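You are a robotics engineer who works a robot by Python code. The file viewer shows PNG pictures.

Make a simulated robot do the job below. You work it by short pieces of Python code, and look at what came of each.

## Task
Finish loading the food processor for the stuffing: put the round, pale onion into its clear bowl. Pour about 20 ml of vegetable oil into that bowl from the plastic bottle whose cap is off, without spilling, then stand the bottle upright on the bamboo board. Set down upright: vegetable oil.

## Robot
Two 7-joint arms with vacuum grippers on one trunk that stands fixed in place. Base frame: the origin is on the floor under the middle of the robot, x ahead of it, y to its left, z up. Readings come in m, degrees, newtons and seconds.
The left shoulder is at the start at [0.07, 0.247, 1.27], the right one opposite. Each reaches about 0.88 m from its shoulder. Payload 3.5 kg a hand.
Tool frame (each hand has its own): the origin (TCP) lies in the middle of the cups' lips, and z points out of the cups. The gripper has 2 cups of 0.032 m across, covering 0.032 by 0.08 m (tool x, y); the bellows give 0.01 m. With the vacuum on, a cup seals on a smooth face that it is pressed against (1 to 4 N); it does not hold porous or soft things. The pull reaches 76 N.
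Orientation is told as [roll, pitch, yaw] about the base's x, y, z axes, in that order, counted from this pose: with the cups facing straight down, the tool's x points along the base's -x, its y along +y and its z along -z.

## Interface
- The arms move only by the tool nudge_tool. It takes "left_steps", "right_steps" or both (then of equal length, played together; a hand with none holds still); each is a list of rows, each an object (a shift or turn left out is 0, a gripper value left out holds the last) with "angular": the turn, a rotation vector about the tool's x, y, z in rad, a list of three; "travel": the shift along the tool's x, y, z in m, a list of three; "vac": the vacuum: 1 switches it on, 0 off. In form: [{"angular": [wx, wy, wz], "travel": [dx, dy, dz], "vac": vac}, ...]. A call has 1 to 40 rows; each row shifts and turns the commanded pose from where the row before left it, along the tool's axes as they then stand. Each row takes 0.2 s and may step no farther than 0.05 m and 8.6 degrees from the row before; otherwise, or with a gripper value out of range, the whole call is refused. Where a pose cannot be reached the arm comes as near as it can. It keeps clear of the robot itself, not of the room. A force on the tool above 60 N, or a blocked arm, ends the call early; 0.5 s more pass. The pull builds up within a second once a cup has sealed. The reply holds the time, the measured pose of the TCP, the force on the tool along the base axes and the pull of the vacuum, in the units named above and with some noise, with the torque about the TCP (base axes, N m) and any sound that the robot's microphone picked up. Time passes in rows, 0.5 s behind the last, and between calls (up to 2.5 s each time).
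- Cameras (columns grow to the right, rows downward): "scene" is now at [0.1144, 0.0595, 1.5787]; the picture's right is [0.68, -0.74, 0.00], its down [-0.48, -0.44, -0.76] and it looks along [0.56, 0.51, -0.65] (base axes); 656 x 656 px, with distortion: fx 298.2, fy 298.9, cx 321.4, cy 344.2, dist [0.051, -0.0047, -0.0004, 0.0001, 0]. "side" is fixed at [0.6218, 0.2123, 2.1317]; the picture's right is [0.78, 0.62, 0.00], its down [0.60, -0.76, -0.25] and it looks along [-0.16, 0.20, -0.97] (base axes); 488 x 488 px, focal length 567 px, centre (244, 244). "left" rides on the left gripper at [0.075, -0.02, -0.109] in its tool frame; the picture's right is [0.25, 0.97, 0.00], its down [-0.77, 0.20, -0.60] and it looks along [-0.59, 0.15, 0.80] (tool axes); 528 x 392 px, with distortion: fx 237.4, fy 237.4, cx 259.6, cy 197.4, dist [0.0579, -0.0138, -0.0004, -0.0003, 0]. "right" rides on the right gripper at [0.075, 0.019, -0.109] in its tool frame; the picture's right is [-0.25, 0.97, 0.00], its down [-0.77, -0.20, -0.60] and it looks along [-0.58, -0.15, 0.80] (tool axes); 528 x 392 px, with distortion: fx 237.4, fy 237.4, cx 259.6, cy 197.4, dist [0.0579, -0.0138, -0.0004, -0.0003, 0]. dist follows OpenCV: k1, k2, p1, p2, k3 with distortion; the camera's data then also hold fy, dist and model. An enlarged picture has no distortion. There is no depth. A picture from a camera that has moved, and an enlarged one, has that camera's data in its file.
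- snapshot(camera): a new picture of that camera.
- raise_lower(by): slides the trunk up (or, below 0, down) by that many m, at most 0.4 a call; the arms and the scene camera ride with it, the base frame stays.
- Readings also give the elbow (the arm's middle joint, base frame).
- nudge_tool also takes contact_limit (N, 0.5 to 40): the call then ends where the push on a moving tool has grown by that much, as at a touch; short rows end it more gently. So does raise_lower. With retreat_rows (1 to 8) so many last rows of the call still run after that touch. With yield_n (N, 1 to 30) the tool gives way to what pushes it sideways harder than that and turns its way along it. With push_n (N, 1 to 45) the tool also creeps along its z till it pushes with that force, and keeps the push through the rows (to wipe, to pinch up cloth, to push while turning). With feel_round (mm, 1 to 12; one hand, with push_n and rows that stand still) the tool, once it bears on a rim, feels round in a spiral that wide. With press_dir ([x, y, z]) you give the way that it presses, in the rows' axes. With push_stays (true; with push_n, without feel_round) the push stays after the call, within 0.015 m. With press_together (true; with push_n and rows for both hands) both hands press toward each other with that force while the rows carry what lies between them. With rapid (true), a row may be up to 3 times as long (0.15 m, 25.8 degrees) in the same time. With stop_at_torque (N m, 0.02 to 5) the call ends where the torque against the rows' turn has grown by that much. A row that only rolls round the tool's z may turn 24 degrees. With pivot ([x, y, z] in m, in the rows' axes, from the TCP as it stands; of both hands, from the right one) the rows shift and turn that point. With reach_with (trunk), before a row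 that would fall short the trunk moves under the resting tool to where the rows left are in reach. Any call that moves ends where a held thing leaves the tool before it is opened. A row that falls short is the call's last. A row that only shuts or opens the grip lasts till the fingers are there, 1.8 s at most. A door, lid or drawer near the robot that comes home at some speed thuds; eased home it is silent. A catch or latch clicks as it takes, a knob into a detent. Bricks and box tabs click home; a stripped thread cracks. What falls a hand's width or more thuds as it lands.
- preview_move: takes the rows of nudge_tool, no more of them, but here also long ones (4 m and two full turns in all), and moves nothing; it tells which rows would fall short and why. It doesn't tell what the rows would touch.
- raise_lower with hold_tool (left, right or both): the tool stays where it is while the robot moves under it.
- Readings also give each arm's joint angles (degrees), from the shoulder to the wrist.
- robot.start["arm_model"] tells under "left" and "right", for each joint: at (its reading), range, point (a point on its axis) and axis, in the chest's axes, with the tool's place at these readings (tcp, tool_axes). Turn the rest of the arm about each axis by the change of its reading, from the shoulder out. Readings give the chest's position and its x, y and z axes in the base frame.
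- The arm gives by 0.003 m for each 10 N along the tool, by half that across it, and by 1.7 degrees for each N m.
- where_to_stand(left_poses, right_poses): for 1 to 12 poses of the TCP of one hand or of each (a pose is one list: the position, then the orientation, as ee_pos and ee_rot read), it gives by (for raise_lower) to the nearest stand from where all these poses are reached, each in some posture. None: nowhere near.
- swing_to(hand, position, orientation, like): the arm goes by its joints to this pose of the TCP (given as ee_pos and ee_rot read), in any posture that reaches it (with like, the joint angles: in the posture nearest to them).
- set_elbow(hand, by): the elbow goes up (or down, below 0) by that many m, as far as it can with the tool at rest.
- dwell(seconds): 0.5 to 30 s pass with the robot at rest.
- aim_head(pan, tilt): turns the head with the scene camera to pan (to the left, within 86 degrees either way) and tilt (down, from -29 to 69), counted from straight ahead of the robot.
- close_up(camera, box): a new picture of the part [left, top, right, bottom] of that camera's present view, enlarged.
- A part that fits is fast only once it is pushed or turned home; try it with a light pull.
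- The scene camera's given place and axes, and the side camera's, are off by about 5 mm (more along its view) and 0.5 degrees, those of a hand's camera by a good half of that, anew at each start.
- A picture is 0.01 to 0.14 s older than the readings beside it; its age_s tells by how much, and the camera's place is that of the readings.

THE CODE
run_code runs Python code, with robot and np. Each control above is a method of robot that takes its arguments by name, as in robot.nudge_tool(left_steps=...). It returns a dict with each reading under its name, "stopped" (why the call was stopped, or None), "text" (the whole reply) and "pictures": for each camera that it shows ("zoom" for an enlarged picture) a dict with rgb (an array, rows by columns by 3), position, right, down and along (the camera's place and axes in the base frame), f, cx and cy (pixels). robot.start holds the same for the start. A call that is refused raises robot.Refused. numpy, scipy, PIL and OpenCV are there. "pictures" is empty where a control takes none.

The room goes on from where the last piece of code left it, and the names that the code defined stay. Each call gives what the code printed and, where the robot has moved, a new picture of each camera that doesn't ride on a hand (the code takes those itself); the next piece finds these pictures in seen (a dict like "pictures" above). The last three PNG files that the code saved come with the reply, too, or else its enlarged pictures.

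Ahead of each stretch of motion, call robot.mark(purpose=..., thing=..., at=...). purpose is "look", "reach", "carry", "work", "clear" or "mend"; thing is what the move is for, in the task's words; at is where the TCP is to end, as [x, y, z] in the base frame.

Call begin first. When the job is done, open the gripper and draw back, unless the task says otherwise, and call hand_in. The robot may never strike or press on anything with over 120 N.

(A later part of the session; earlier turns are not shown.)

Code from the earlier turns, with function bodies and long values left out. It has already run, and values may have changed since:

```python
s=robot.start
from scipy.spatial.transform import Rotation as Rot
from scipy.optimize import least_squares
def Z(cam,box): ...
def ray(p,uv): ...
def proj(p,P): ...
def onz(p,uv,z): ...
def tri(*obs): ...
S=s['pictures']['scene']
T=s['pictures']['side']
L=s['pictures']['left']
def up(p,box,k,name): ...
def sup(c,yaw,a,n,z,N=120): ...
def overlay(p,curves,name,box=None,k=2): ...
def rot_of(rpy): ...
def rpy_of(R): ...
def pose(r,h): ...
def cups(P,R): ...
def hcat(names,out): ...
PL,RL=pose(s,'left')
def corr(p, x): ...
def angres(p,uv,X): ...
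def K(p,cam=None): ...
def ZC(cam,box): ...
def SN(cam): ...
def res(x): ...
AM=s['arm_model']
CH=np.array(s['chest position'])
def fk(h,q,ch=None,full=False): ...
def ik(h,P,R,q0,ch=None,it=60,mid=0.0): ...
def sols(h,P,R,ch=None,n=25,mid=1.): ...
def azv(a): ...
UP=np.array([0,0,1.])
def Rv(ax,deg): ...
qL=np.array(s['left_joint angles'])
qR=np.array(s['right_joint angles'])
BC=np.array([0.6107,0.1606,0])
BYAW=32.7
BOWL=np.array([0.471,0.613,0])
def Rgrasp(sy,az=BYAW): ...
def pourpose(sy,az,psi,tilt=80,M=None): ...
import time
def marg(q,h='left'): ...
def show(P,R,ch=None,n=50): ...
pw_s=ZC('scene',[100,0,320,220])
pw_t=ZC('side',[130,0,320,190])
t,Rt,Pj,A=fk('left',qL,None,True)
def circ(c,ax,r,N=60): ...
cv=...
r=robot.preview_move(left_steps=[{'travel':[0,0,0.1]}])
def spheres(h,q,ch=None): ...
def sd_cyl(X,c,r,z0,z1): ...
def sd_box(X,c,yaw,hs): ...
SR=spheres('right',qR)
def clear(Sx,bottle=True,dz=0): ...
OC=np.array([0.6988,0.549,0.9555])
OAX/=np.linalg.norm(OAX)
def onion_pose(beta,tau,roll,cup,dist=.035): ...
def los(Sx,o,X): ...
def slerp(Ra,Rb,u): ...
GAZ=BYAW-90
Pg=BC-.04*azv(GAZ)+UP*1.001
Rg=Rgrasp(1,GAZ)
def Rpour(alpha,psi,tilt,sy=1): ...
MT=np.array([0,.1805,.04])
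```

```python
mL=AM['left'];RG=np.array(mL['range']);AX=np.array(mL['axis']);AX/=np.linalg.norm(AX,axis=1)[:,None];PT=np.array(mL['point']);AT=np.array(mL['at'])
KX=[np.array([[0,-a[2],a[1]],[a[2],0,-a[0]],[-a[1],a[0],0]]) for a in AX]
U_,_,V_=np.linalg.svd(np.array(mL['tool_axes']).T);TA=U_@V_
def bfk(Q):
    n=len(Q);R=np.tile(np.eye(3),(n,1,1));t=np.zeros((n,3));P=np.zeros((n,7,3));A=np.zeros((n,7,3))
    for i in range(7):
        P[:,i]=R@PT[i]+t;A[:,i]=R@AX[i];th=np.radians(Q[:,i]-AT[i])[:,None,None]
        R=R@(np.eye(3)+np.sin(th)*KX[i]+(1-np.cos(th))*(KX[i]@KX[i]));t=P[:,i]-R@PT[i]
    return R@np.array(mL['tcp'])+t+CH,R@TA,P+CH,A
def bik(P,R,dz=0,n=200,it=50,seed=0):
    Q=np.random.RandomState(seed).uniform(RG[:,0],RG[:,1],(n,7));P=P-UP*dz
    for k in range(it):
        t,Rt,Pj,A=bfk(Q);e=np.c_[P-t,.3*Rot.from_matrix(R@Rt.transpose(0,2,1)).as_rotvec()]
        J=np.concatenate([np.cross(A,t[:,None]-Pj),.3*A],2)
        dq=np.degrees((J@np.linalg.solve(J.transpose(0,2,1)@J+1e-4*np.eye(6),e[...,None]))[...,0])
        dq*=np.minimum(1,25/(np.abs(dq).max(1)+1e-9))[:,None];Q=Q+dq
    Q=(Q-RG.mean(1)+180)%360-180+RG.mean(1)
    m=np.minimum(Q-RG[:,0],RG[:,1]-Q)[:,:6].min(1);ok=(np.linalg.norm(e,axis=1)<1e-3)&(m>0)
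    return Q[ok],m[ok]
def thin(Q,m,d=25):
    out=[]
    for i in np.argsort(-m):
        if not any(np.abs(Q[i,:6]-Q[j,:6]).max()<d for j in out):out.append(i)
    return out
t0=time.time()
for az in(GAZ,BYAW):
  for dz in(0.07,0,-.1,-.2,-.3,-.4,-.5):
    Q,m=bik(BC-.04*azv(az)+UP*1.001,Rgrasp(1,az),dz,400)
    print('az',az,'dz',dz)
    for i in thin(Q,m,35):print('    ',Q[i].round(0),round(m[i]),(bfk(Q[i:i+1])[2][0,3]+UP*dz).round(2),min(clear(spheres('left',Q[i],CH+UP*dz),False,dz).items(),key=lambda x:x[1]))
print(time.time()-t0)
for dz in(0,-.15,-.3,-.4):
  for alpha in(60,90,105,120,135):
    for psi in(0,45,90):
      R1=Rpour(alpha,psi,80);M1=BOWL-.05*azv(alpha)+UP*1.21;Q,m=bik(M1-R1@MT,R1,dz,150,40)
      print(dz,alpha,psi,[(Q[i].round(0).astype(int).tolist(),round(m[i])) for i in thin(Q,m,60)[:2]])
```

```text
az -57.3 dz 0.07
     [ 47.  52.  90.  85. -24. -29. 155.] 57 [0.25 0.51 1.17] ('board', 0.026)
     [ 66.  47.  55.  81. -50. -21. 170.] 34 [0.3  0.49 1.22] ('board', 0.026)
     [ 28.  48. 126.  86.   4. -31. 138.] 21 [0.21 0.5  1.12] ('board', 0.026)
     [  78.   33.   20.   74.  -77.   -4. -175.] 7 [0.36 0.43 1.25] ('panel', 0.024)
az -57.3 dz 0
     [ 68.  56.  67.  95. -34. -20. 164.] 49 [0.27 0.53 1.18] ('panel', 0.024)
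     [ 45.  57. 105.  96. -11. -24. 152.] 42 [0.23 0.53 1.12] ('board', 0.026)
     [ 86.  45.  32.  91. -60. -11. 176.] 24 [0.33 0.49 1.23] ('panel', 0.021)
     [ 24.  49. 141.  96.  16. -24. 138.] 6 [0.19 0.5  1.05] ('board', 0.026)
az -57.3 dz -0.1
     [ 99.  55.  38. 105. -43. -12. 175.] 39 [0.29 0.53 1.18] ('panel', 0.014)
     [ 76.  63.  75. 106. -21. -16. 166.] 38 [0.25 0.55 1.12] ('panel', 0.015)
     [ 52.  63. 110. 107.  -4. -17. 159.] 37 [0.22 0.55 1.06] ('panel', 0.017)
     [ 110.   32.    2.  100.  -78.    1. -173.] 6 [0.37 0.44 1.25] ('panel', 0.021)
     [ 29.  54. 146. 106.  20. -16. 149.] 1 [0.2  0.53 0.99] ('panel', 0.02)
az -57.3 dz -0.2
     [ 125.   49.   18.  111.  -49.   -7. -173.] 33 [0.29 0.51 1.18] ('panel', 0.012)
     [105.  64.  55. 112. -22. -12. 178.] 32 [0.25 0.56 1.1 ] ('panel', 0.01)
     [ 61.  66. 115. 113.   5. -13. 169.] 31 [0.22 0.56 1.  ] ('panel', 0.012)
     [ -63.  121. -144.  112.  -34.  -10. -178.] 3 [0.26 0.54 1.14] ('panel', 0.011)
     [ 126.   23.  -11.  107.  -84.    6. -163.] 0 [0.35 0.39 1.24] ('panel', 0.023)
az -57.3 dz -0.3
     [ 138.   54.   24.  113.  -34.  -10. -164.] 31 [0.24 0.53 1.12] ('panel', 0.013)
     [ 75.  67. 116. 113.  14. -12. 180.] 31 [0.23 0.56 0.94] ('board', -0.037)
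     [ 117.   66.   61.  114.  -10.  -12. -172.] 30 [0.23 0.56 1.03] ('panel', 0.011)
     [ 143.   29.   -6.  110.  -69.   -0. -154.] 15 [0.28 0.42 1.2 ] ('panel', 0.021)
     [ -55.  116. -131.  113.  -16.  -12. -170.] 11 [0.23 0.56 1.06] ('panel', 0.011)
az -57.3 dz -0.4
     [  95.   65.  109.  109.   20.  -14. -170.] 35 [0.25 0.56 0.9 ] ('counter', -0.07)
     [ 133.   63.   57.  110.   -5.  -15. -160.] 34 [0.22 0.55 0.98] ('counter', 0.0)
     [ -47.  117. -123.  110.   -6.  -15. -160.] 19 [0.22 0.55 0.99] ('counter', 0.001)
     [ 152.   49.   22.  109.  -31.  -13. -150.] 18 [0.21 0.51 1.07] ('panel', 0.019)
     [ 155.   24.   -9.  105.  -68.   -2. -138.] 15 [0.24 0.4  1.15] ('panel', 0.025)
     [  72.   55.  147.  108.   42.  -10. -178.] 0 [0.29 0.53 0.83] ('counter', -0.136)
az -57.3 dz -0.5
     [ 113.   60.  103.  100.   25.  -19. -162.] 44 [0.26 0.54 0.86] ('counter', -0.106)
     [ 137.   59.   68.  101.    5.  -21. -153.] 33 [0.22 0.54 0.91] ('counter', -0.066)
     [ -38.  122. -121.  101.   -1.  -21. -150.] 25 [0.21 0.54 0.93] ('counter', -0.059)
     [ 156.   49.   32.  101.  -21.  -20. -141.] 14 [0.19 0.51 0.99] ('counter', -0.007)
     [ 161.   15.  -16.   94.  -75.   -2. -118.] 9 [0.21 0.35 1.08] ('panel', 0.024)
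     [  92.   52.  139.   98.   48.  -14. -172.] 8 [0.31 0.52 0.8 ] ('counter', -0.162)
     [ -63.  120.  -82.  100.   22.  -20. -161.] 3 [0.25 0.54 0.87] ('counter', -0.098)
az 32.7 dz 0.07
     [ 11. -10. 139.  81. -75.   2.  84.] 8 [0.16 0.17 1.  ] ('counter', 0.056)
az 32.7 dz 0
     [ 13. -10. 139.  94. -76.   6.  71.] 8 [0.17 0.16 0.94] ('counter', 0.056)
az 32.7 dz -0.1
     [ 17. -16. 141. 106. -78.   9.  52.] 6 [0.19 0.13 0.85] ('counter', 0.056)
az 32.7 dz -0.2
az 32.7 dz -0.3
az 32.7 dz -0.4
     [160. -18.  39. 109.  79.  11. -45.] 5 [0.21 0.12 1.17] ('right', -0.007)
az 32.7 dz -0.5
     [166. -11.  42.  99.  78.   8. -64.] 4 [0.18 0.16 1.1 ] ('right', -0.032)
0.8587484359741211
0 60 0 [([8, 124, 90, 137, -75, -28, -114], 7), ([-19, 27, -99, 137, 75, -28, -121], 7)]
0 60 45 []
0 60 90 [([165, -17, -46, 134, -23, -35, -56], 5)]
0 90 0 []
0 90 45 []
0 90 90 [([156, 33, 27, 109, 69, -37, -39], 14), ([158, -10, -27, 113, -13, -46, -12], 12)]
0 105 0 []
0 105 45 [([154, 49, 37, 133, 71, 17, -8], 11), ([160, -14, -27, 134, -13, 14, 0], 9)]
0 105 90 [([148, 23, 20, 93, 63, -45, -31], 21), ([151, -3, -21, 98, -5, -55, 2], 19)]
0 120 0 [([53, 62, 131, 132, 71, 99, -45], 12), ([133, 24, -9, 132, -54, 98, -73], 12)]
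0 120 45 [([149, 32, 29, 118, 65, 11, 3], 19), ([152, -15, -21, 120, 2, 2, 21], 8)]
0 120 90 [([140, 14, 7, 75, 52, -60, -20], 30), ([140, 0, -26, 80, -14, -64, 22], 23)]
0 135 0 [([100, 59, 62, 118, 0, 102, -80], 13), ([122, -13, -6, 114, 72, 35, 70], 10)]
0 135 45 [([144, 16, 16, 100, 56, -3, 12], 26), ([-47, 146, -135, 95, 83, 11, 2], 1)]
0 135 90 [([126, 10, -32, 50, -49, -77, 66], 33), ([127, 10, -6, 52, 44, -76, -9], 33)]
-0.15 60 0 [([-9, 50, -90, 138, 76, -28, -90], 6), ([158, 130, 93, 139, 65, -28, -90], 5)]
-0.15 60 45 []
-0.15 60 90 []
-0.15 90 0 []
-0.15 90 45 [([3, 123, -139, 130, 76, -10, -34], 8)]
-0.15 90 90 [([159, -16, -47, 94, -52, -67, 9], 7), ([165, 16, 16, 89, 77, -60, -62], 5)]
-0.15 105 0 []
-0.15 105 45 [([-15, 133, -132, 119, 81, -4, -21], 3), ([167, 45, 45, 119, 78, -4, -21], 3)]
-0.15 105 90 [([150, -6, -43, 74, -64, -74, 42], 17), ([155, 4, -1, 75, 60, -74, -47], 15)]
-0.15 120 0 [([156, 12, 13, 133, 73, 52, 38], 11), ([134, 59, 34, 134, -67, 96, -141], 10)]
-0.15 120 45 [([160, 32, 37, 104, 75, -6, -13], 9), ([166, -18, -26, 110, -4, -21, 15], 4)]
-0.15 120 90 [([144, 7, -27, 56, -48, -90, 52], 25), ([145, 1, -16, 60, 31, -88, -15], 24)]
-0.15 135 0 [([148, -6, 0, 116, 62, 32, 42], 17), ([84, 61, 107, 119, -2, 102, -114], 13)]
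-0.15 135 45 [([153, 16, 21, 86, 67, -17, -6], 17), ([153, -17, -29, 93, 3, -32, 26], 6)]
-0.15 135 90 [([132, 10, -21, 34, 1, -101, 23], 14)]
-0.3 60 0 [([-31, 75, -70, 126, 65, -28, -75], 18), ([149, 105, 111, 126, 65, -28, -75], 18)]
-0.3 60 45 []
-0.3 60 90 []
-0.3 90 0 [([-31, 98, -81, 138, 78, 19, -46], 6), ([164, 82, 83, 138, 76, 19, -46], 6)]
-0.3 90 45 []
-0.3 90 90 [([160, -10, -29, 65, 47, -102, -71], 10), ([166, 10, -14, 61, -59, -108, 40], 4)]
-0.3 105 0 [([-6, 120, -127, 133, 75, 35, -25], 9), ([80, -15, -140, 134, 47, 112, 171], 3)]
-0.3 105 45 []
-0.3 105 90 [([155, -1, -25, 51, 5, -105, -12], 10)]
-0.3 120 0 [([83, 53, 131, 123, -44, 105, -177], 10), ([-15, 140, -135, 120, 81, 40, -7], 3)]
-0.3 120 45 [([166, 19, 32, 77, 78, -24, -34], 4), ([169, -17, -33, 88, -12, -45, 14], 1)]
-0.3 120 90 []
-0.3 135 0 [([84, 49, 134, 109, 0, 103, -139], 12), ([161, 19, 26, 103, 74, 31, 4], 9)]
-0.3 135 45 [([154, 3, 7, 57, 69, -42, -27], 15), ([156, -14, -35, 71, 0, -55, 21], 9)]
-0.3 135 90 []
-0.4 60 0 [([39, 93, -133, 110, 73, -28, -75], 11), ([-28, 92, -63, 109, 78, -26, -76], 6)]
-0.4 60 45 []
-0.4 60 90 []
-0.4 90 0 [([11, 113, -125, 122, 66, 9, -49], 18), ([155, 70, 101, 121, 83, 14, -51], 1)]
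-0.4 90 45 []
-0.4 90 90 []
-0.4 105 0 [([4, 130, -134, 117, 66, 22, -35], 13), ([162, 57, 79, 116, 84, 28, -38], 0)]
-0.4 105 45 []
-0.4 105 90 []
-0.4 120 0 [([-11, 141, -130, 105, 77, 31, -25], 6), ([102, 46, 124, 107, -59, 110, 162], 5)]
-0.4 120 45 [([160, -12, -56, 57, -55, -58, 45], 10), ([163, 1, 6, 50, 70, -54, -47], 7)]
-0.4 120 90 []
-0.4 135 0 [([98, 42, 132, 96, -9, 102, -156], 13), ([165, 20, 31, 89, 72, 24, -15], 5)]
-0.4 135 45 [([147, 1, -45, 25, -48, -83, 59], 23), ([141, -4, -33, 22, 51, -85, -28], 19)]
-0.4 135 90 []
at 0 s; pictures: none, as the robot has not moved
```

```python
for dz in(0,):
  for alpha in(100,110,120,130):
    for psi in(60,75,90):
      R1=Rpour(alpha,psi,80);M1=BOWL-.05*azv(alpha)+UP*1.21;Q,m=bik(M1-R1@MT,R1,dz,300,40)
      for i in thin(Q,m,40)[:4]:
        Sx=spheres('left',Q[i]);X=M1-UP*.045
        print(alpha,psi,Q[i].round(0).astype(int).tolist(),round(m[i]),'scene',los(Sx,S['position'],X),'side',los(Sx,T['position'],X))
BCOR=np.array([0.582,0.2397,0])
for u,v in((.07,.08),(.07,.15),(.07,.22)):
  for az in(-20,-10,0,10,20,35,50):
    B=BCOR+azv(135)*u+azv(45)*v
    Q,m=bik(B-.04*azv(az)+UP*1.021,Rgrasp(1,az),0,400)
    print(u,v,B.round(3),az,[(Q[i].round(0).astype(int).tolist(),round(m[i]),min(clear(spheres('left',Q[i]),False).items(),key=lambda x:x[1])) for i in thin(Q,m,50)[:2]])
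```

```text
100 60 [156, 48, 38, 126, 71, -2, -19] 13 scene 0.035 side 0.116
100 60 [-26, 130, -137, 126, 75, -2, -19] 9 scene 0.035 side 0.116
100 60 [161, -14, -30, 128, -18, -8, -4] 9 scene -0.015 side 0.116
100 60 [169, 14, -3, 128, 23, -8, -11] 1 scene 0.035 side 0.116
100 75 [155, 38, 32, 113, 68, -22, -25] 15 scene 0.048 side 0.092
100 75 [158, -12, -29, 116, -16, -31, -1] 11 scene -0.021 side 0.092
100 75 [-30, 137, -139, 112, 76, -19, -27] 8 scene 0.048 side 0.092
100 75 [164, 14, 0, 115, 28, -30, -15] 6 scene 0.048 side 0.092
100 90 [151, 25, 21, 98, 63, -43, -33] 19 scene 0.052 side 0.068
100 90 [153, -6, -24, 103, -9, -52, -2] 17 scene -0.021 side 0.068
100 90 [140, -20, -52, 100, -52, -46, 17] 3 scene -0.026 side 0.067
100 90 [-36, 146, -142, 95, 82, -35, -39] 1 scene 0.057 side 0.068
110 60 [154, 38, 31, 116, 65, -5, -12] 16 scene 0.062 side 0.112
110 60 [158, -11, -23, 119, -6, -14, 7] 12 scene -0.018 side 0.112
110 60 [-32, 137, -138, 115, 74, -3, -13] 9 scene 0.061 side 0.112
110 75 [150, 31, 28, 102, 65, -26, -20] 19 scene 0.066 side 0.08
110 75 [154, -7, -22, 106, -6, -36, 7] 16 scene -0.019 side 0.08
110 75 [-36, 142, -139, 100, 78, -20, -24] 5 scene 0.069 side 0.08
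110 90 [146, 19, 15, 87, 59, -50, -27] 24 scene 0.023 side 0.063
110 90 [148, 1, -17, 92, 3, -58, 3] 22 scene -0.016 side 0.063
110 90 [138, -12, -46, 89, -48, -53, 30] 11 scene -0.042 side 0.044
120 60 [149, 30, 28, 105, 63, -10, -6] 21 scene 0.061 side 0.104
120 60 [153, -5, -16, 109, 7, -21, 14] 17 scene -0.017 side 0.104
120 60 [-39, 141, -135, 103, 79, -3, -11] 5 scene 0.066 side 0.104
120 75 [146, 23, 21, 90, 60, -33, -15] 24 scene 0.036 side 0.073
120 75 [149, -3, -19, 96, 2, -43, 13] 20 scene -0.024 side 0.073
120 75 [136, -18, -51, 93, -44, -38, 36] 5 scene -0.021 side 0.071
120 75 [-43, 146, -136, 85, 83, -21, -24] 1 scene 0.043 side 0.073
120 90 [140, 14, 7, 75, 52, -60, -20] 30 scene -0.007 side 0.067
120 90 [142, 5, -13, 80, 12, -64, 6] 28 scene -0.021 side 0.063
120 90 [138, -3, -33, 79, -30, -63, 33] 20 scene -0.046 side 0.032
120 90 [127, -7, -56, 69, -72, -53, 59] 12 scene -0.035 side 0.006
130 60 [145, 20, 17, 94, 56, -19, 0] 25 scene 0.025 side 0.097
130 60 [146, -6, -19, 98, 9, -29, 22] 17 scene -0.038 side 0.097
130 60 [-47, 145, -132, 88, 83, -4, -11] 1 scene 0.04 side 0.096
130 75 [141, 16, 12, 78, 54, -42, -8] 29 scene 0.003 side 0.073
130 75 [142, 0, -19, 84, 6, -50, 19] 23 scene -0.033 side 0.073
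130 75 [134, -11, -45, 81, -37, -47, 45] 12 scene -0.035 side 0.052
130 75 [115, -16, -83, 70, -80, -28, 69] 4 scene 0.018 side 0.039
130 90 [131, 11, 0, 60, 50, -70, -16] 34 scene -0.033 side 0.077
130 90 [135, 6, -18, 67, 2, -72, 20] 29 scene -0.033 side 0.046
130 90 [128, 5, -39, 57, -56, -70, 65] 28 scene -0.043 side 0.004
0.07 0.08 [0.589 0.346 0.   ] -20 [([62, 74, 65, 112, -51, 8, 156], 32, ('proc', 0.002)), ([22, 74, 115, 113, -37, 5, 151], 31, ('proc', 0.002))]
0.07 0.08 [0.589 0.346 0.   ] -10 [([48, 71, 80, 116, -56, 20, 146], 28, ('panel', 0.011)), ([7, 67, 133, 117, -37, 16, 140], 14, ('panel', 0.011))]
0.07 0.08 [0.589 0.346 0.   ] 0 [([27, 65, 106, 119, -59, 28, 132], 25, ('panel', 0.031)), ([104, -5, -20, 121, 2, 106, -68], 9, ('panel', 0.031))]
0.07 0.08 [0.589 0.346 0.   ] 10 [([14, 52, 123, 120, -64, 33, 114], 20, ('counter', 0.043)), ([108, 6, -8, 122, -7, 104, -91], 11, ('board', 0.048))]
0.07 0.08 [0.589 0.346 0.   ] 20 [([9, 36, 135, 119, -69, 32, 94], 12, ('counter', 0.039)), ([106, 24, 13, 121, 0, 106, -109], 9, ('board', 0.054))]
0.07 0.08 [0.589 0.346 0.   ] 35 [([12, 18, 140, 112, -80, 25, 76], 4, ('board', 0.056)), ([93, 36, 38, 117, -2, 114, -132], 1, ('board', 0.056))]
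0.07 0.08 [0.589 0.346 0.   ] 50 []
0.07 0.15 [0.639 0.395 0.   ] -20 [([49, 74, 89, 99, -39, 0, 163], 45, ('proc', -0.036)), ([87, 67, 36, 97, -58, 7, 173], 26, ('proc', -0.036))]
0.07 0.15 [0.639 0.395 0.   ] -10 [([46, 72, 91, 105, -44, 14, 157], 39, ('proc', -0.022)), ([82, 66, 41, 103, -60, 20, 165], 24, ('proc', -0.022))]
0.07 0.15 [0.639 0.395 0.   ] 0 [([32, 67, 108, 108, -47, 25, 146], 36, ('proc', 0.003)), ([70, 65, 56, 107, -63, 32, 155], 21, ('proc', 0.003))]
0.07 0.15 [0.639 0.395 0.   ] 10 [([26, 59, 116, 110, -55, 34, 133], 29, ('panel', 0.029)), ([108, 7, -11, 112, 5, 94, -76], 21, ('panel', 0.029))]
0.07 0.15 [0.639 0.395 0.   ] 20 [([109, 23, 5, 112, -1, 94, -103], 21, ('board', 0.048)), ([22, 48, 123, 109, -65, 39, 115], 19, ('counter', 0.024))]
0.07 0.15 [0.639 0.395 0.   ] 35 [([96, 39, 36, 108, 2, 102, -129], 13, ('board', 0.048)), ([79, 46, 71, 106, 54, 105, -101], 10, ('proc', 0.037))]
0.07 0.15 [0.639 0.395 0.   ] 50 [([80, 41, 62, 101, 2, 112, -143], 3, ('proc', 0.041)), ([96, -21, -7, 92, 80, 20, -3], 2, ('board', 0.05))]
0.07 0.22 [0.688 0.445 0.   ] -20 [([51, 70, 93, 84, -34, -9, 171], 50, ('proc', -0.064)), ([83, 64, 41, 81, -55, 1, -175], 29, ('proc', -0.064))]
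0.07 0.22 [0.688 0.445 0.   ] -10 [([46, 69, 98, 91, -35, 6, 165], 49, ('panel', -0.045)), ([80, 65, 47, 89, -52, 14, 177], 32, ('panel', -0.045))]
0.07 0.22 [0.688 0.445 0.   ] 0 [([42, 67, 102, 96, -39, 20, 159], 45, ('proc', -0.03)), ([79, 63, 49, 94, -55, 28, 171], 29, ('proc', -0.03))]
0.07 0.22 [0.688 0.445 0.   ] 10 [([39, 62, 106, 98, -46, 32, 150], 38, ('proc', -0.009)), ([103, 9, -27, 98, -48, 84, -114], 31, ('proc', -0.009))]
0.07 0.22 [0.688 0.445 0.   ] 20 [([104, 26, -4, 98, -51, 82, -143], 33, ('proc', 0.018)), ([105, 16, 5, 98, 50, 82, -50], 33, ('proc', 0.018))]
0.07 0.22 [0.688 0.445 0.   ] 35 [([98, 40, 32, 98, -2, 90, -129], 25, ('board', 0.046)), ([94, 36, 23, 93, -57, 90, -173], 25, ('board', 0.046))]
0.07 0.22 [0.688 0.445 0.   ] 50 [([82, 41, 59, 90, -1, 100, -145], 15, ('proc', 0.043)), ([73, 40, 83, 86, 51, 102, -110], 13, ('proc', 0.039))]
at 0 s; pictures: none, as the robot has not moved
```

```python
CMD=[PL.copy(),RL.copy()];LAST=s
def rows_for(poses,start=None):
    P0,R0_=start or CMD;rows=[]
    for P,R in poses:
        rows.append({'travel':(R0_.T@(P-P0)).tolist(),'angular':Rot.from_matrix(R0_.T@R).as_rotvec().tolist()});P0,R0_=P,R
    return rows
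def brief(r):
    print('t',r['time_s'],'stop',r['stopped'],'pos',r['left_ee_pos'],'rot',r['left_ee_rot'],'F',r['left_contact_force'],'T',r['left_wrist_torque'],'pull',r['left_pull'],'q',r['left_joint angles'],'chest',r.get('chest position'))
def go(poses,vac=None,quiet=False,**kw):
    global LAST
    rows=rows_for(poses)
    if vac is not None:
        for i,v in (vac.items() if isinstance(vac,dict) else [(0,vac)]):rows[i]['vac']=v
    r=robot.nudge_tool(left_steps=rows,**kw);LAST=r;P,R=pose(r,'left')
    if r['stopped']:CMD[:]=[P,R]
    else:CMD[:]=[poses[-1][0].copy(),poses[-1][1].copy()]
    if not quiet:brief(r);print('  err mm',((P-poses[-1][0])*1000).round(1),'deg',np.degrees(Rot.from_matrix(R@poses[-1][1].T).as_rotvec()).round(2))
    return r
def ease(n,a=.25):
    t=(np.arange(n)+.5)/n;v=np.minimum(1,np.minimum(t,1-t)/a);return np.cumsum(v)/v.sum()
def bez(C,u):
    C=[np.array(c,float) for c in C]
    while len(C)>1:C=[a+(b-a)*u for a,b in zip(C,C[1:])]
    return C[0]
def check(poses,q=None,bottle=True,every=3):
    q=np.array(LAST['left_joint angles']) if q is None else q;ch=np.array(LAST['chest position'])
    for i,(P,R) in enumerate(poses):
        q,e=ik('left',P,R,q,ch)
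        if i%every==0 or i==len(poses)-1 or e>1e-3:print(i,P.round(3),q.round(0),round(e,3),sorted(clear(spheres('left',q,ch),bottle,ch[2]-CH[2]).items(),key=lambda x:x[1])[:3])
    return q
def stepmax(rows): return max(np.linalg.norm(r['travel']) for r in rows),np.degrees(max(np.linalg.norm(r['angular']) for r in rows))
# contact point on the ellipsoid whose normal is the tool axis
_,Ro=onion_pose(63,43,0,1);n=-Ro[:,2]
E=np.eye(3)*.0368**2+np.outer(OAX,OAX)*(.0338**2-.0368**2);cp=OC+E@n/np.sqrt(n@E@n);print('contact',cp,(cp-OC)@Ro)
Po=cp-Ro[:,1]*.024  # lips' plane at the apex
Ppre=Po-Ro[:,2]*.03
path=[(bez([PL,PL+[.13,-.05,-.04],Ppre-Ro[:,2]*.07+UP*.12,Ppre],u),slerp(RL,Ro,min(1,u*1.1))) for u in ease(20)]
check(path);print(stepmax(rows_for(path)));print(robot.preview_move(left_steps=rows_for(path+[(Po+Ro[:,2]*.01,Ro)]))['text'])
```

```text
contact [0.6867 0.526  0.9791] [ 0.0029  0.0003 -0.035 ]
0 [0.426 0.473 1.451] [169.  10. -40.  75. -60. -90.  19.] 0.0 [('right', 0.183), ('proc', 0.284), ('handle', 0.304)]
3 [0.465 0.461 1.433] [164.   4. -45.  77. -59. -79.  22.] 0.0 [('right', 0.14), ('proc', 0.267), ('handle', 0.28)]
6 [0.537 0.449 1.369] [153.  -6. -51.  83. -50. -57.  26.] 0.0 [('right', 0.058), ('proc', 0.209), ('handle', 0.211)]
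9 [0.602 0.451 1.276] [141. -12. -50.  88. -38. -37.  35.] 0.0 [('right', 0.026), ('handle', 0.114), ('proc', 0.134)]
12 [0.654 0.464 1.166] [126. -14. -46.  87. -23. -23.  50.] 0.0 [('right', 0.011), ('handle', 0.016), ('proc', 0.094)]
15 [0.688 0.484 1.058] [110. -13. -43.  78.  -7. -18.  68.] 0.0 [('handle', 0.031), ('right', 0.065), ('bottle', 0.107)]
18 [0.698 0.496 1.004] [103. -10. -42.  71.  -4. -17.  70.] 0.0 [('handle', 0.045), ('board', 0.074), ('bottle', 0.09)]
19 [0.699 0.497 1.001] [103. -10. -42.  71.  -4. -17.  71.] 0.0 [('handle', 0.045), ('board', 0.071), ('bottle', 0.089)]
(np.float64(0.040920059725290024), np.float64(5.502889459073999))
every row is in reach
at 0 s; pictures: scene, side
```

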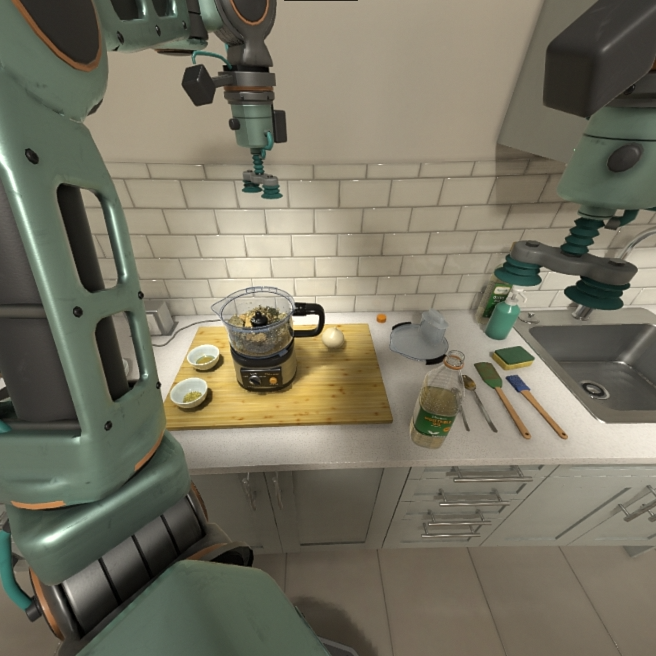

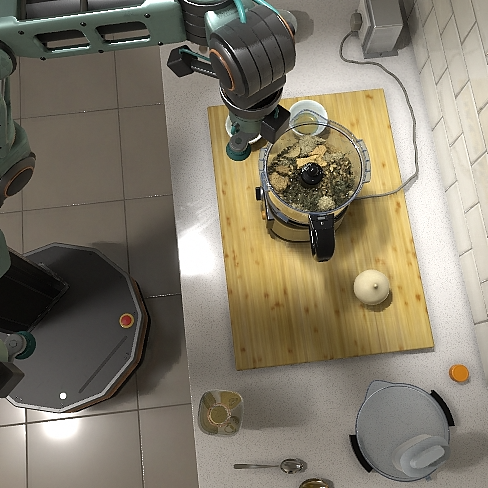

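```python
path=[(bez([PL,PL+[.15,-.03,-.04],Ppre-Ro[:,2]*.06+[.025,0,.13],Ppre],u),slerp(RL,Ro,u)) for u in ease(21)]
check(path,every=2);print(stepmax(rows_for(path)));tx=robot.preview_move(left_steps=rows_for(path))['text'];print(tx)
assert 'every row is in reach' in tx
robot.mark(purpose='reach',thing='onion',at=Po.round(4).tolist())
r=go(path);print(r['text'])
def ell(p,c,E):
    v=c-p['position'];return c+(np.linalg.cholesky(E)@circ(np.zeros(3),np.linalg.solve(np.linalg.cholesky(E),v),1).T).T
w1=ZC('left',[150,70,410,263]);w2=ZC('side',[310,230,430,350])
P,R=pose(r,'left')
for p,nm in((w1,'a.png'),(w2,'b.png')):overlay(p,[ell(p,OC,E),circ(cp+Ro[:,2]*.0035,n,.016),np.array([P+R@[0,.024,0],P+R@[0,.024,.03]])]+cups(P,R),nm,k=2)
```

```text
0 [0.427 0.473 1.451] [169.  10. -40.  75. -60. -90.  19.] 0.0 [('right', 0.184), ('proc', 0.284), ('handle', 0.304)]
2 [0.448 0.469 1.444] [166.   8. -42.  74. -59. -86.  20.] 0.0 [('right', 0.168), ('proc', 0.277), ('handle', 0.293)]
4 [0.49  0.463 1.421] [161.   4. -45.  75. -57. -76.  22.] 0.0 [('right', 0.13), ('proc', 0.255), ('handle', 0.265)]
6 [0.542 0.459 1.378] [153.  -2. -48.  77. -51. -62.  25.] 0.0 [('right', 0.087), ('proc', 0.216), ('handle', 0.218)]
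8 [0.589 0.459 1.324] [145.  -6. -49.  80. -44. -50.  29.] 0.0 [('right', 0.059), ('handle', 0.161), ('proc', 0.171)]
10 [0.629 0.461 1.26 ] [137.  -8. -48.  81. -36. -39.  35.] 0.0 [('right', 0.058), ('handle', 0.099), ('proc', 0.128)]
12 [0.662 0.468 1.191] [129. -10. -46.  81. -28. -30.  43.] 0.0 [('handle', 0.037), ('right', 0.039), ('proc', 0.104)]
14 [0.685 0.476 1.119] [119. -10. -44.  79. -18. -23.  52.] 0.0 [('handle', 0.03), ('right', 0.044), ('proc', 0.11)]
16 [0.697 0.487 1.053] [111. -10. -42.  75. -10. -19.  61.] 0.0 [('handle', 0.039), ('right', 0.077), ('proc', 0.115)]
18 [0.699 0.494 1.014] [105.  -9. -41.  72.  -4. -18.  67.] 0.0 [('handle', 0.045), ('board', 0.084), ('bottle', 0.097)]
20 [0.699 0.497 1.001] [103.  -9. -41.  71.  -2. -17.  69.] 0.0 [('handle', 0.045), ('board', 0.071), ('bottle', 0.09)]
(np.float64(0.03842740750089698), np.float64(4.760807963769043))
every row is in reach
t 4.7 stop None pos [0.697, 0.4954, 1.0004] rot [0.2, -42.9, 62.7] F [1.2, -1.0, 0.5] T [-0.03, -0.01, 0.0] pull 0.1 q [103.8, -8.8, -39.1, 71.3, -0.9, -16.9, 67.8] chest [0.0003, 0.0009, 1.2699]
  err mm [-1.8 -1.4 -0.6] deg [-0.02  0.18 -0.16]
time_s: 4.7
left_ee_pos: [0.697, 0.4954, 1.0004]
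left_ee_rot: [0.2, -42.9, 62.7]
left_contact_force: [1.2, -1.0, 0.5]
left_wrist_torque: [-0.03, -0.01, 0.0]
left_pull: 0.1
left_joint angles: [103.8, -8.8, -39.1, 71.3, -0.9, -16.9, 67.8]
left_elbow: [0.4194, 0.2112, 1.332]
right_ee_pos: [0.3826, 0.0696, 1.4607]
right_ee_rot: [0.0, 0.0, 0.0]
right_contact_force: [-0.7, 0.1, -0.8]
right_wrist_torque: [-0.01, 0.01, -0.02]
right_pull: 0.2
right_joint angles: [168.5, -8.8, 41.0, 73.6, -26.9, -92.2, 68.6]
right_elbow: [0.1649, -0.1735, 1.6092]
left joints allow a turn about the tool's z of: [310.0, -180.0]
trunk travel left (down, up): [-0.766, 0.074]
chest position: [0.0003, 0.0009, 1.2699]
chest axes: [[1.0, 0.0, -0.0001], [0.0, 1.0, -0.0001], [0.0001, 0.0001, 1.0]]
head pan, tilt: [42.6, 40.6]
at 5 s; pictures: scene, side, a.png, b.png
```

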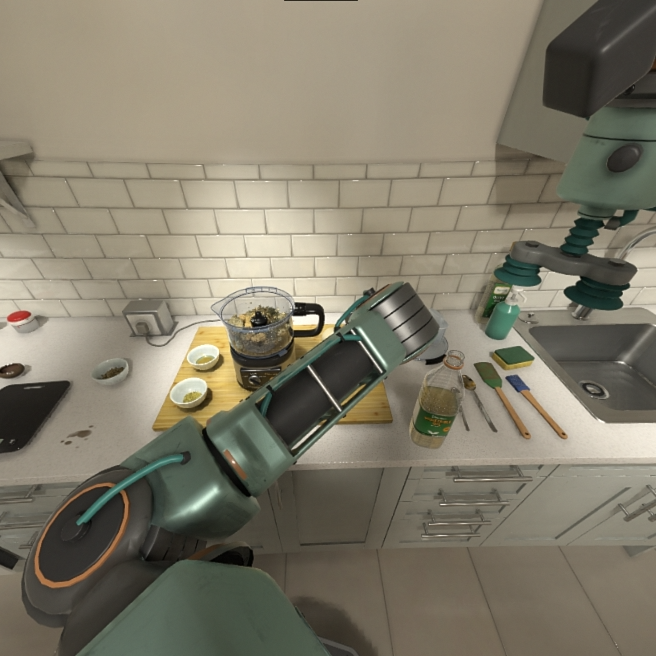

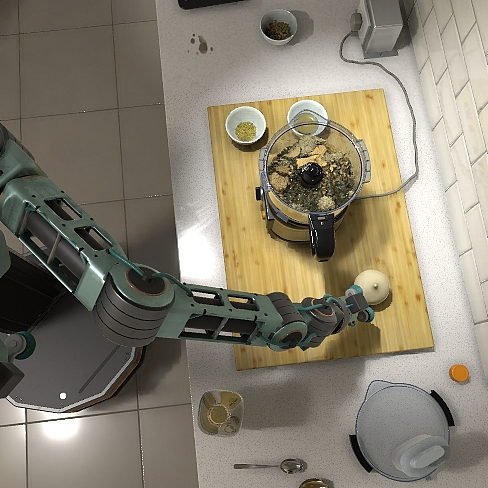

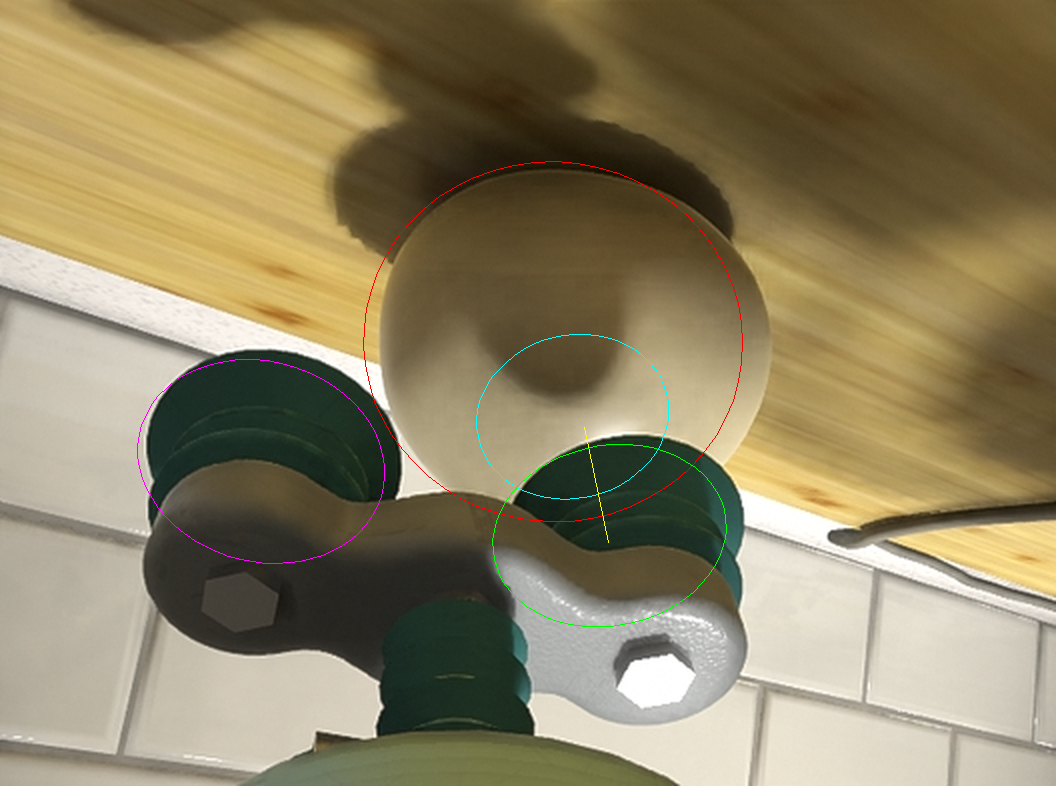

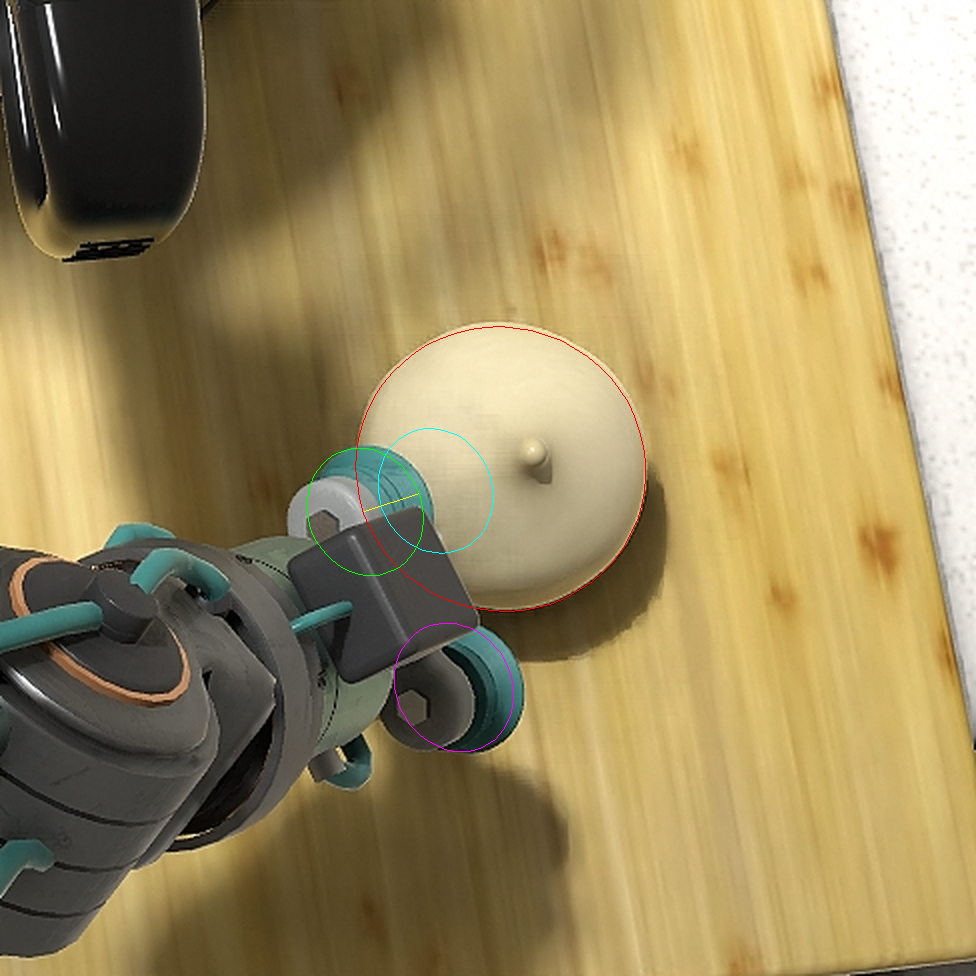

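```python
rz=robot.close_up(camera='left',box=[150,70,410,263]);print(rz['text']);w=rz['pictures']['zoom']
print('cam in tool start',RL.T@(L['position']-PL),RL.T@L['along'],RL.T@L['right'])
print('cam in tool now',R.T@(w['position']-P),R.T@w['along'],R.T@w['right'])
print('cam in cmd',CMD[1].T@(w['position']-CMD[0]),CMD[1].T@w['along'])
print(K(w,'left')['position'],w1['position'])
print('fk',fk('left',LAST['left_joint angles'])[0],P,CMD[0])
sil_w=np.array([(380,330),(393,265),(440,206),(500,176),(560,169),(640,184),(710,222),(755,275),(771,340),(760,410),(725,468),(405,440),(440,485)])/2
o=[ray(w1,q)[1] for q in sil_w]
rr=least_squares(lambda x:[np.arccos(d@x[:3]/np.linalg.norm(x[:3]))-x[3] for d in o]+[np.linalg.norm(x[:3])-1],np.r_[np.mean(o,0),.2]);d=rr.x[:3];print(rr.x,np.degrees(rr.fun).round(2))
Xo=w1['position']+d*((OC-w1['position'])@d);print('onion',Xo,'shift in tool',Ro.T@(Xo-OC),'radius',np.linalg.norm(Xo-w1['position'])*np.sin(rr.x[3]))
```

```text
2.06 times; it has an f, cx and cy of its own
cam in tool start [ 0.0736 -0.022  -0.1094] [-0.5836  0.1534  0.7974] [ 0.2529  0.9675 -0.001 ]
cam in tool now [ 0.0752 -0.0201 -0.1083] [-0.585   0.1532  0.7964] [0.254  0.9673 0.0004]
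cam in cmd [ 0.0771 -0.0188 -0.1094] [-0.5842  0.1509  0.7975]
[0.6556 0.3734 1.0264] [0.6556 0.3734 1.0264]
fk [0.6969 0.4965 1.0003] [0.697  0.4954 1.0004] [0.6988 0.4968 1.001 ]
[ 0.2023  0.9115 -0.358   0.1886] [ 0.17  0.56  0.43  0.02 -0.41 -0.61 -0.23  0.23  0.32  0.23 -0.01 -0.28 -0.43  0.  ]
onion [0.6949 0.5504 0.9569] shift in tool [-0.0006  0.0041 -0.0014] radius 0.036391718961241666
at 5 s; pictures: 029_zoom.png
```

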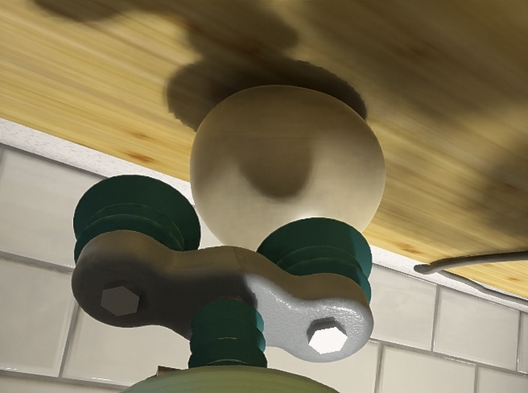

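```python
KL=K(L);WC={'position':RL.T@(KL['position']-PL),**{k:RL.T@KL[k] for k in('right','down','along')}}
def toolcam(p,P=np.zeros(3),R=np.eye(3)):
    q=dict(p);q['position']=P+R@WC['position']
    for k in('right','down','along'):q[k]=R@WC[k]
    return q
wt=toolcam(w1,*CMD);o=[ray(wt,q)[1] for q in sil_w]
rr=least_squares(lambda x:[np.arccos(d@x[:3]/np.linalg.norm(x[:3]))-x[3] for d in o]+[np.linalg.norm(x[:3])-1],np.r_[np.mean(o,0),.2]);d=rr.x[:3]
Xo=wt['position']+d*((OC-wt['position'])@d);sh=Ro.T@(Xo-OC);print('shift',sh)
assert np.linalg.norm(sh)<.005
Po2=Po+Ro@[sh[0]*.5+.0005,sh[1],0]
A_=CMD[0].copy();B_=Po2+Ro[:,2]*.007
path=[(bez([A_,Po2-Ro[:,2]*.012,B_],u),Ro) for u in np.r_[np.linspace(0,.7,7)[1:],np.linspace(.7,1,8)[1:]]]
r=go(path,vac=1,contact_limit=5);print(r['text'][:400]);print('depth',Ro.T@(pose(r,'left')[0]-Po2))
w1=ZC('left',[150,70,410,263]);w2=ZC('side',[310,230,430,350])
```

```text
shift [-0.0035  0.0012 -0.002 ]
t 7.4 stop stopped in row 11 (left hand): the force on the tool changed by as much as was asked; the commanded pose now lies on the row's line, as far along as the tool got pos [0.7069, 0.513, 0.981] rot [2.0, -43.2, 63.0] F [1.2, -0.6, 0.9] T [0.32, 0.43, 0.56] pull 37.6 q [99.2, -5.3, -39.4, 63.0, 0.5, -21.3, 67.7] chest [-0.0005, -0.0016, 1.2703]
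  err mm [-2.7 -7.7  6.1] deg [0.84 1.21 1.37]
time_s: 7.4
left_ee_pos: [0.7069, 0.513, 0.981]
left_ee_rot: [2.0, -43.2, 63.0]
left_contact_force: [1.2, -0.6, 0.9]
left_wrist_torque: [0.32, 0.43, 0.56]
left_pull: 37.6
left_joint angles: [99.2, -5.3, -39.4, 63.0, 0.5, -21.3, 67.7]
left_elbow: [0.427, 0.2311, 1.3056]
right_ee_pos: [0.381, 0.0693, 1.4609]
right_ee_rot: [0.0, 0.0, 0.1]
right_contact_force: [0.7, -0.2, -0.9]
right_wrist_torque: [0.
depth [ 0.0017 -0.0011 -0.003 ]
at 7 s; pictures: scene, side, 031_zoom.png, 032_zoom.png
```

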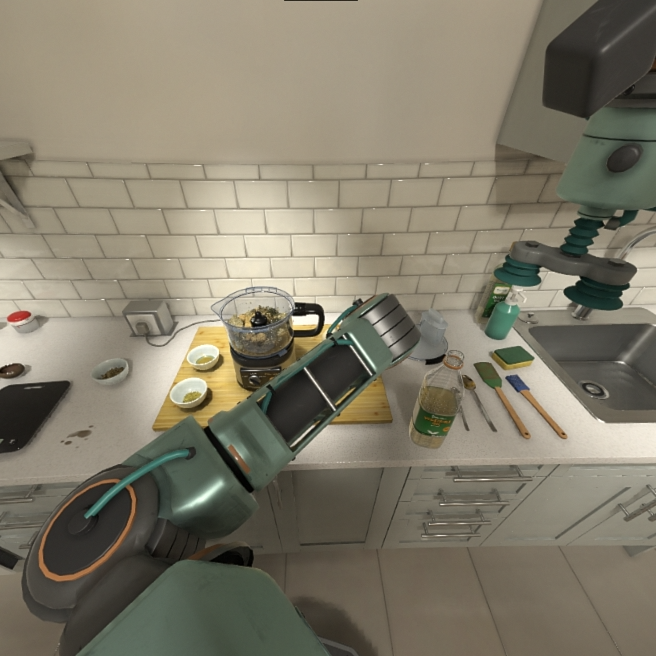

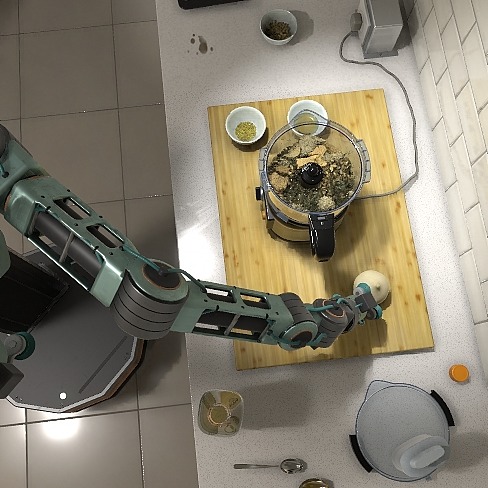

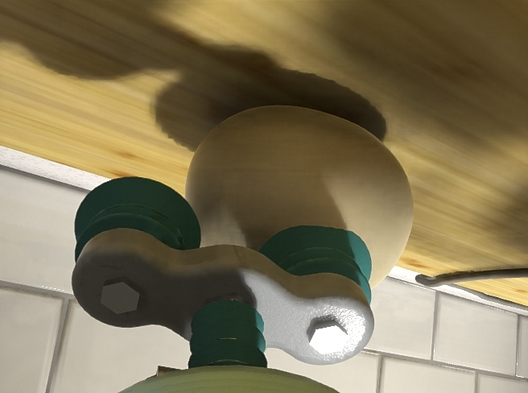

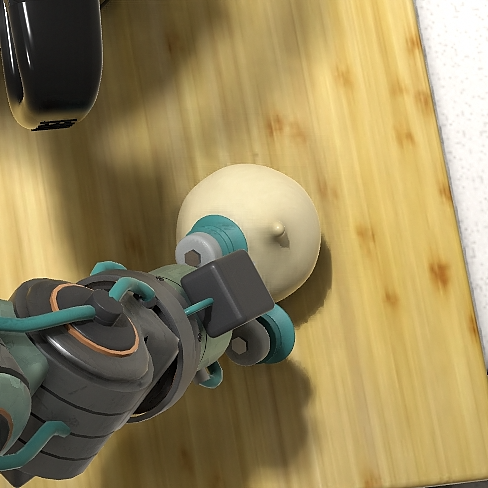

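```python
P,R=pose(LAST,'left');CMD[:]=[Po2-Ro[:,2]*.002,Ro.copy()]
ot=Ro.T@(OC-CMD[0]);print('onion in tool',ot)
_,Rb=onion_pose(48,18,0,1)
Ob=BOWL+azv(60)*.044+UP*1.205;Pb=Ob-Rb@ot;A_=CMD[0].copy()
def resamp(f,n,a=.25,w=.25):
    U=np.linspace(0,1,300);Ps=[f(u) for u in U]
    d=np.r_[0,np.cumsum([np.hypot(np.linalg.norm(b[0]-a_[0]),w*Rot.from_matrix(b[1]@a_[1].T).magnitude()) for a_,b in zip(Ps,Ps[1:])])]
    return [f(np.interp(e*d[-1],d,U)) for e in ease(n,a)]
def sm(u,a=0,b=1): u=np.clip((u-a)/(b-a),0,1);return u*u*(3-2*u)
f=lambda u:(bez([A_,A_+[.012,-.008,.19],A_+[-.02,.01,.38],Pb+[.03,-.01,.11],Pb],u),slerp(Ro,Rb,sm(u,.12,1)))
path=resamp(f,22)
check(path,every=2);print(stepmax(rows_for(path)))
print([min(clear(np.array([[*(P+R@ot),.038]]))[k] for k in('proc','handle')) for P,R in path])
tx=robot.preview_move(left_steps=rows_for(path))['text'];print(tx)
```

```text
onion in tool [-0.0017  0.0225  0.037 ]
0 [0.707 0.515 0.984] [100.  -5. -39.  65.  -1. -18.  67.] 0.0 [('handle', 0.039), ('board', 0.054), ('counter', 0.074)]
2 [0.708 0.514 1.008] [103.  -6. -40.  66.  -1. -19.  66.] 0.0 [('handle', 0.041), ('board', 0.078), ('counter', 0.098)]
4 [0.709 0.514 1.056] [108.  -7. -41.  69.  -3. -21.  64.] 0.0 [('handle', 0.041), ('right', 0.1), ('proc', 0.113)]
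6 [0.705 0.516 1.121] [115.  -7. -42.  71.  -6. -25.  61.] 0.0 [('handle', 0.043), ('right', 0.07), ('proc', 0.108)]
8 [0.693 0.522 1.185] [122.  -7. -44.  73. -11. -29.  57.] 0.0 [('handle', 0.053), ('right', 0.057), ('proc', 0.099)]
10 [0.671 0.535 1.243] [130.  -4. -46.  73. -16. -35.  52.] 0.0 [('right', 0.07), ('handle', 0.091), ('proc', 0.108)]
12 [0.637 0.554 1.288] [136.  -0. -48.  73. -22. -41.  46.] 0.0 [('right', 0.101), ('proc', 0.127), ('handle', 0.13)]
14 [0.59  0.58  1.309] [142.   4. -50.  74. -28. -46.  39.] 0.0 [('right', 0.12), ('proc', 0.14), ('handle', 0.149)]
16 [0.54  0.608 1.297] [145.   8. -54.  78. -33. -47.  32.] 0.0 [('proc', 0.128), ('handle', 0.135), ('right', 0.143)]
18 [0.511 0.622 1.264] [145.  10. -56.  83. -34. -43.  28.] 0.0 [('proc', 0.095), ('handle', 0.111), ('right', 0.154)]
20 [0.502 0.626 1.243] [144.  10. -57.  86. -34. -40.  26.] 0.0 [('proc', 0.074), ('handle', 0.095), ('right', 0.157)]
21 [0.501 0.626 1.24 ] [143.  10. -57.  86. -34. -39.  26.] 0.0 [('proc', 0.071), ('handle', 0.093), ('right', 0.158)]
(np.float64(0.0328523491465353), np.float64(3.512049449724159))
[0.097, 0.097, 0.089, 0.078, 0.067, 0.062, 0.061, 0.058, 0.055, 0.056, 0.063, 0.07, 0.072, 0.074, 0.075, 0.072, 0.06, 0.043, 0.027, 0.013, 0.005, 0.002]
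every row is in reach
at 7 s; pictures: scene, side
```

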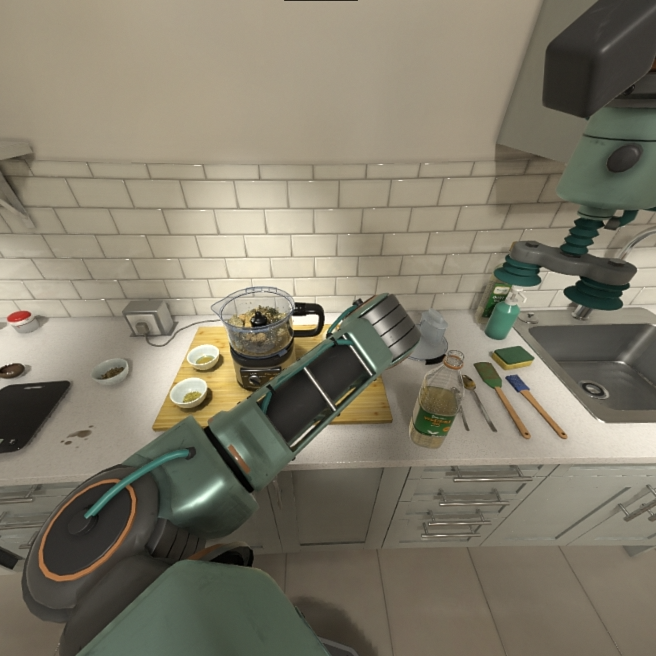

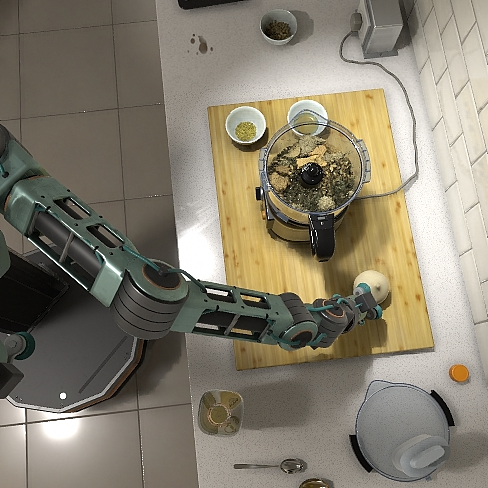

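```python
f=lambda u:(bez([A_,A_+[.012,-.008,.18],A_+[-.02,.01,.35],Pb+[.035,-.012,.085],Pb],u),slerp(Ro,Rb,sm(u,.12,1)))
path=resamp(f,22)
robot.mark(purpose='carry',thing='onion',at=(Pb-UP*.06).round(4).tolist())
r=go(path)
w1=ZC('side',[240,95,400,255]);w2=ZC('scene',[200,240,340,380]);w3=SN('left')
for p,nm,k in((w1,'a.png',2),(w2,'b.png',1),(w3,'c.png',2)):overlay(p,[ell(p,Ob,E),ell(p,Ob-UP*.06,E),circ(BOWL+UP*1.155,UP,.0865)],nm,k=k)
```

```text
t 12.5 stop None pos [0.5016, 0.6247, 1.2391] rot [0.2, -18.1, 48.0] F [-0.1, -0.1, -0.8] T [0.51, 0.54, 0.28] pull 37.9 q [142.7, 9.2, -58.4, 86.9, -35.5, -38.3, 26.6] chest [0.0002, 0.0004, 1.271]
  err mm [ 0.6 -1.7 -0.6] deg [0.2  0.07 0.06]
at 12 s; pictures: scene, side, a.png, b.png, c.png
```

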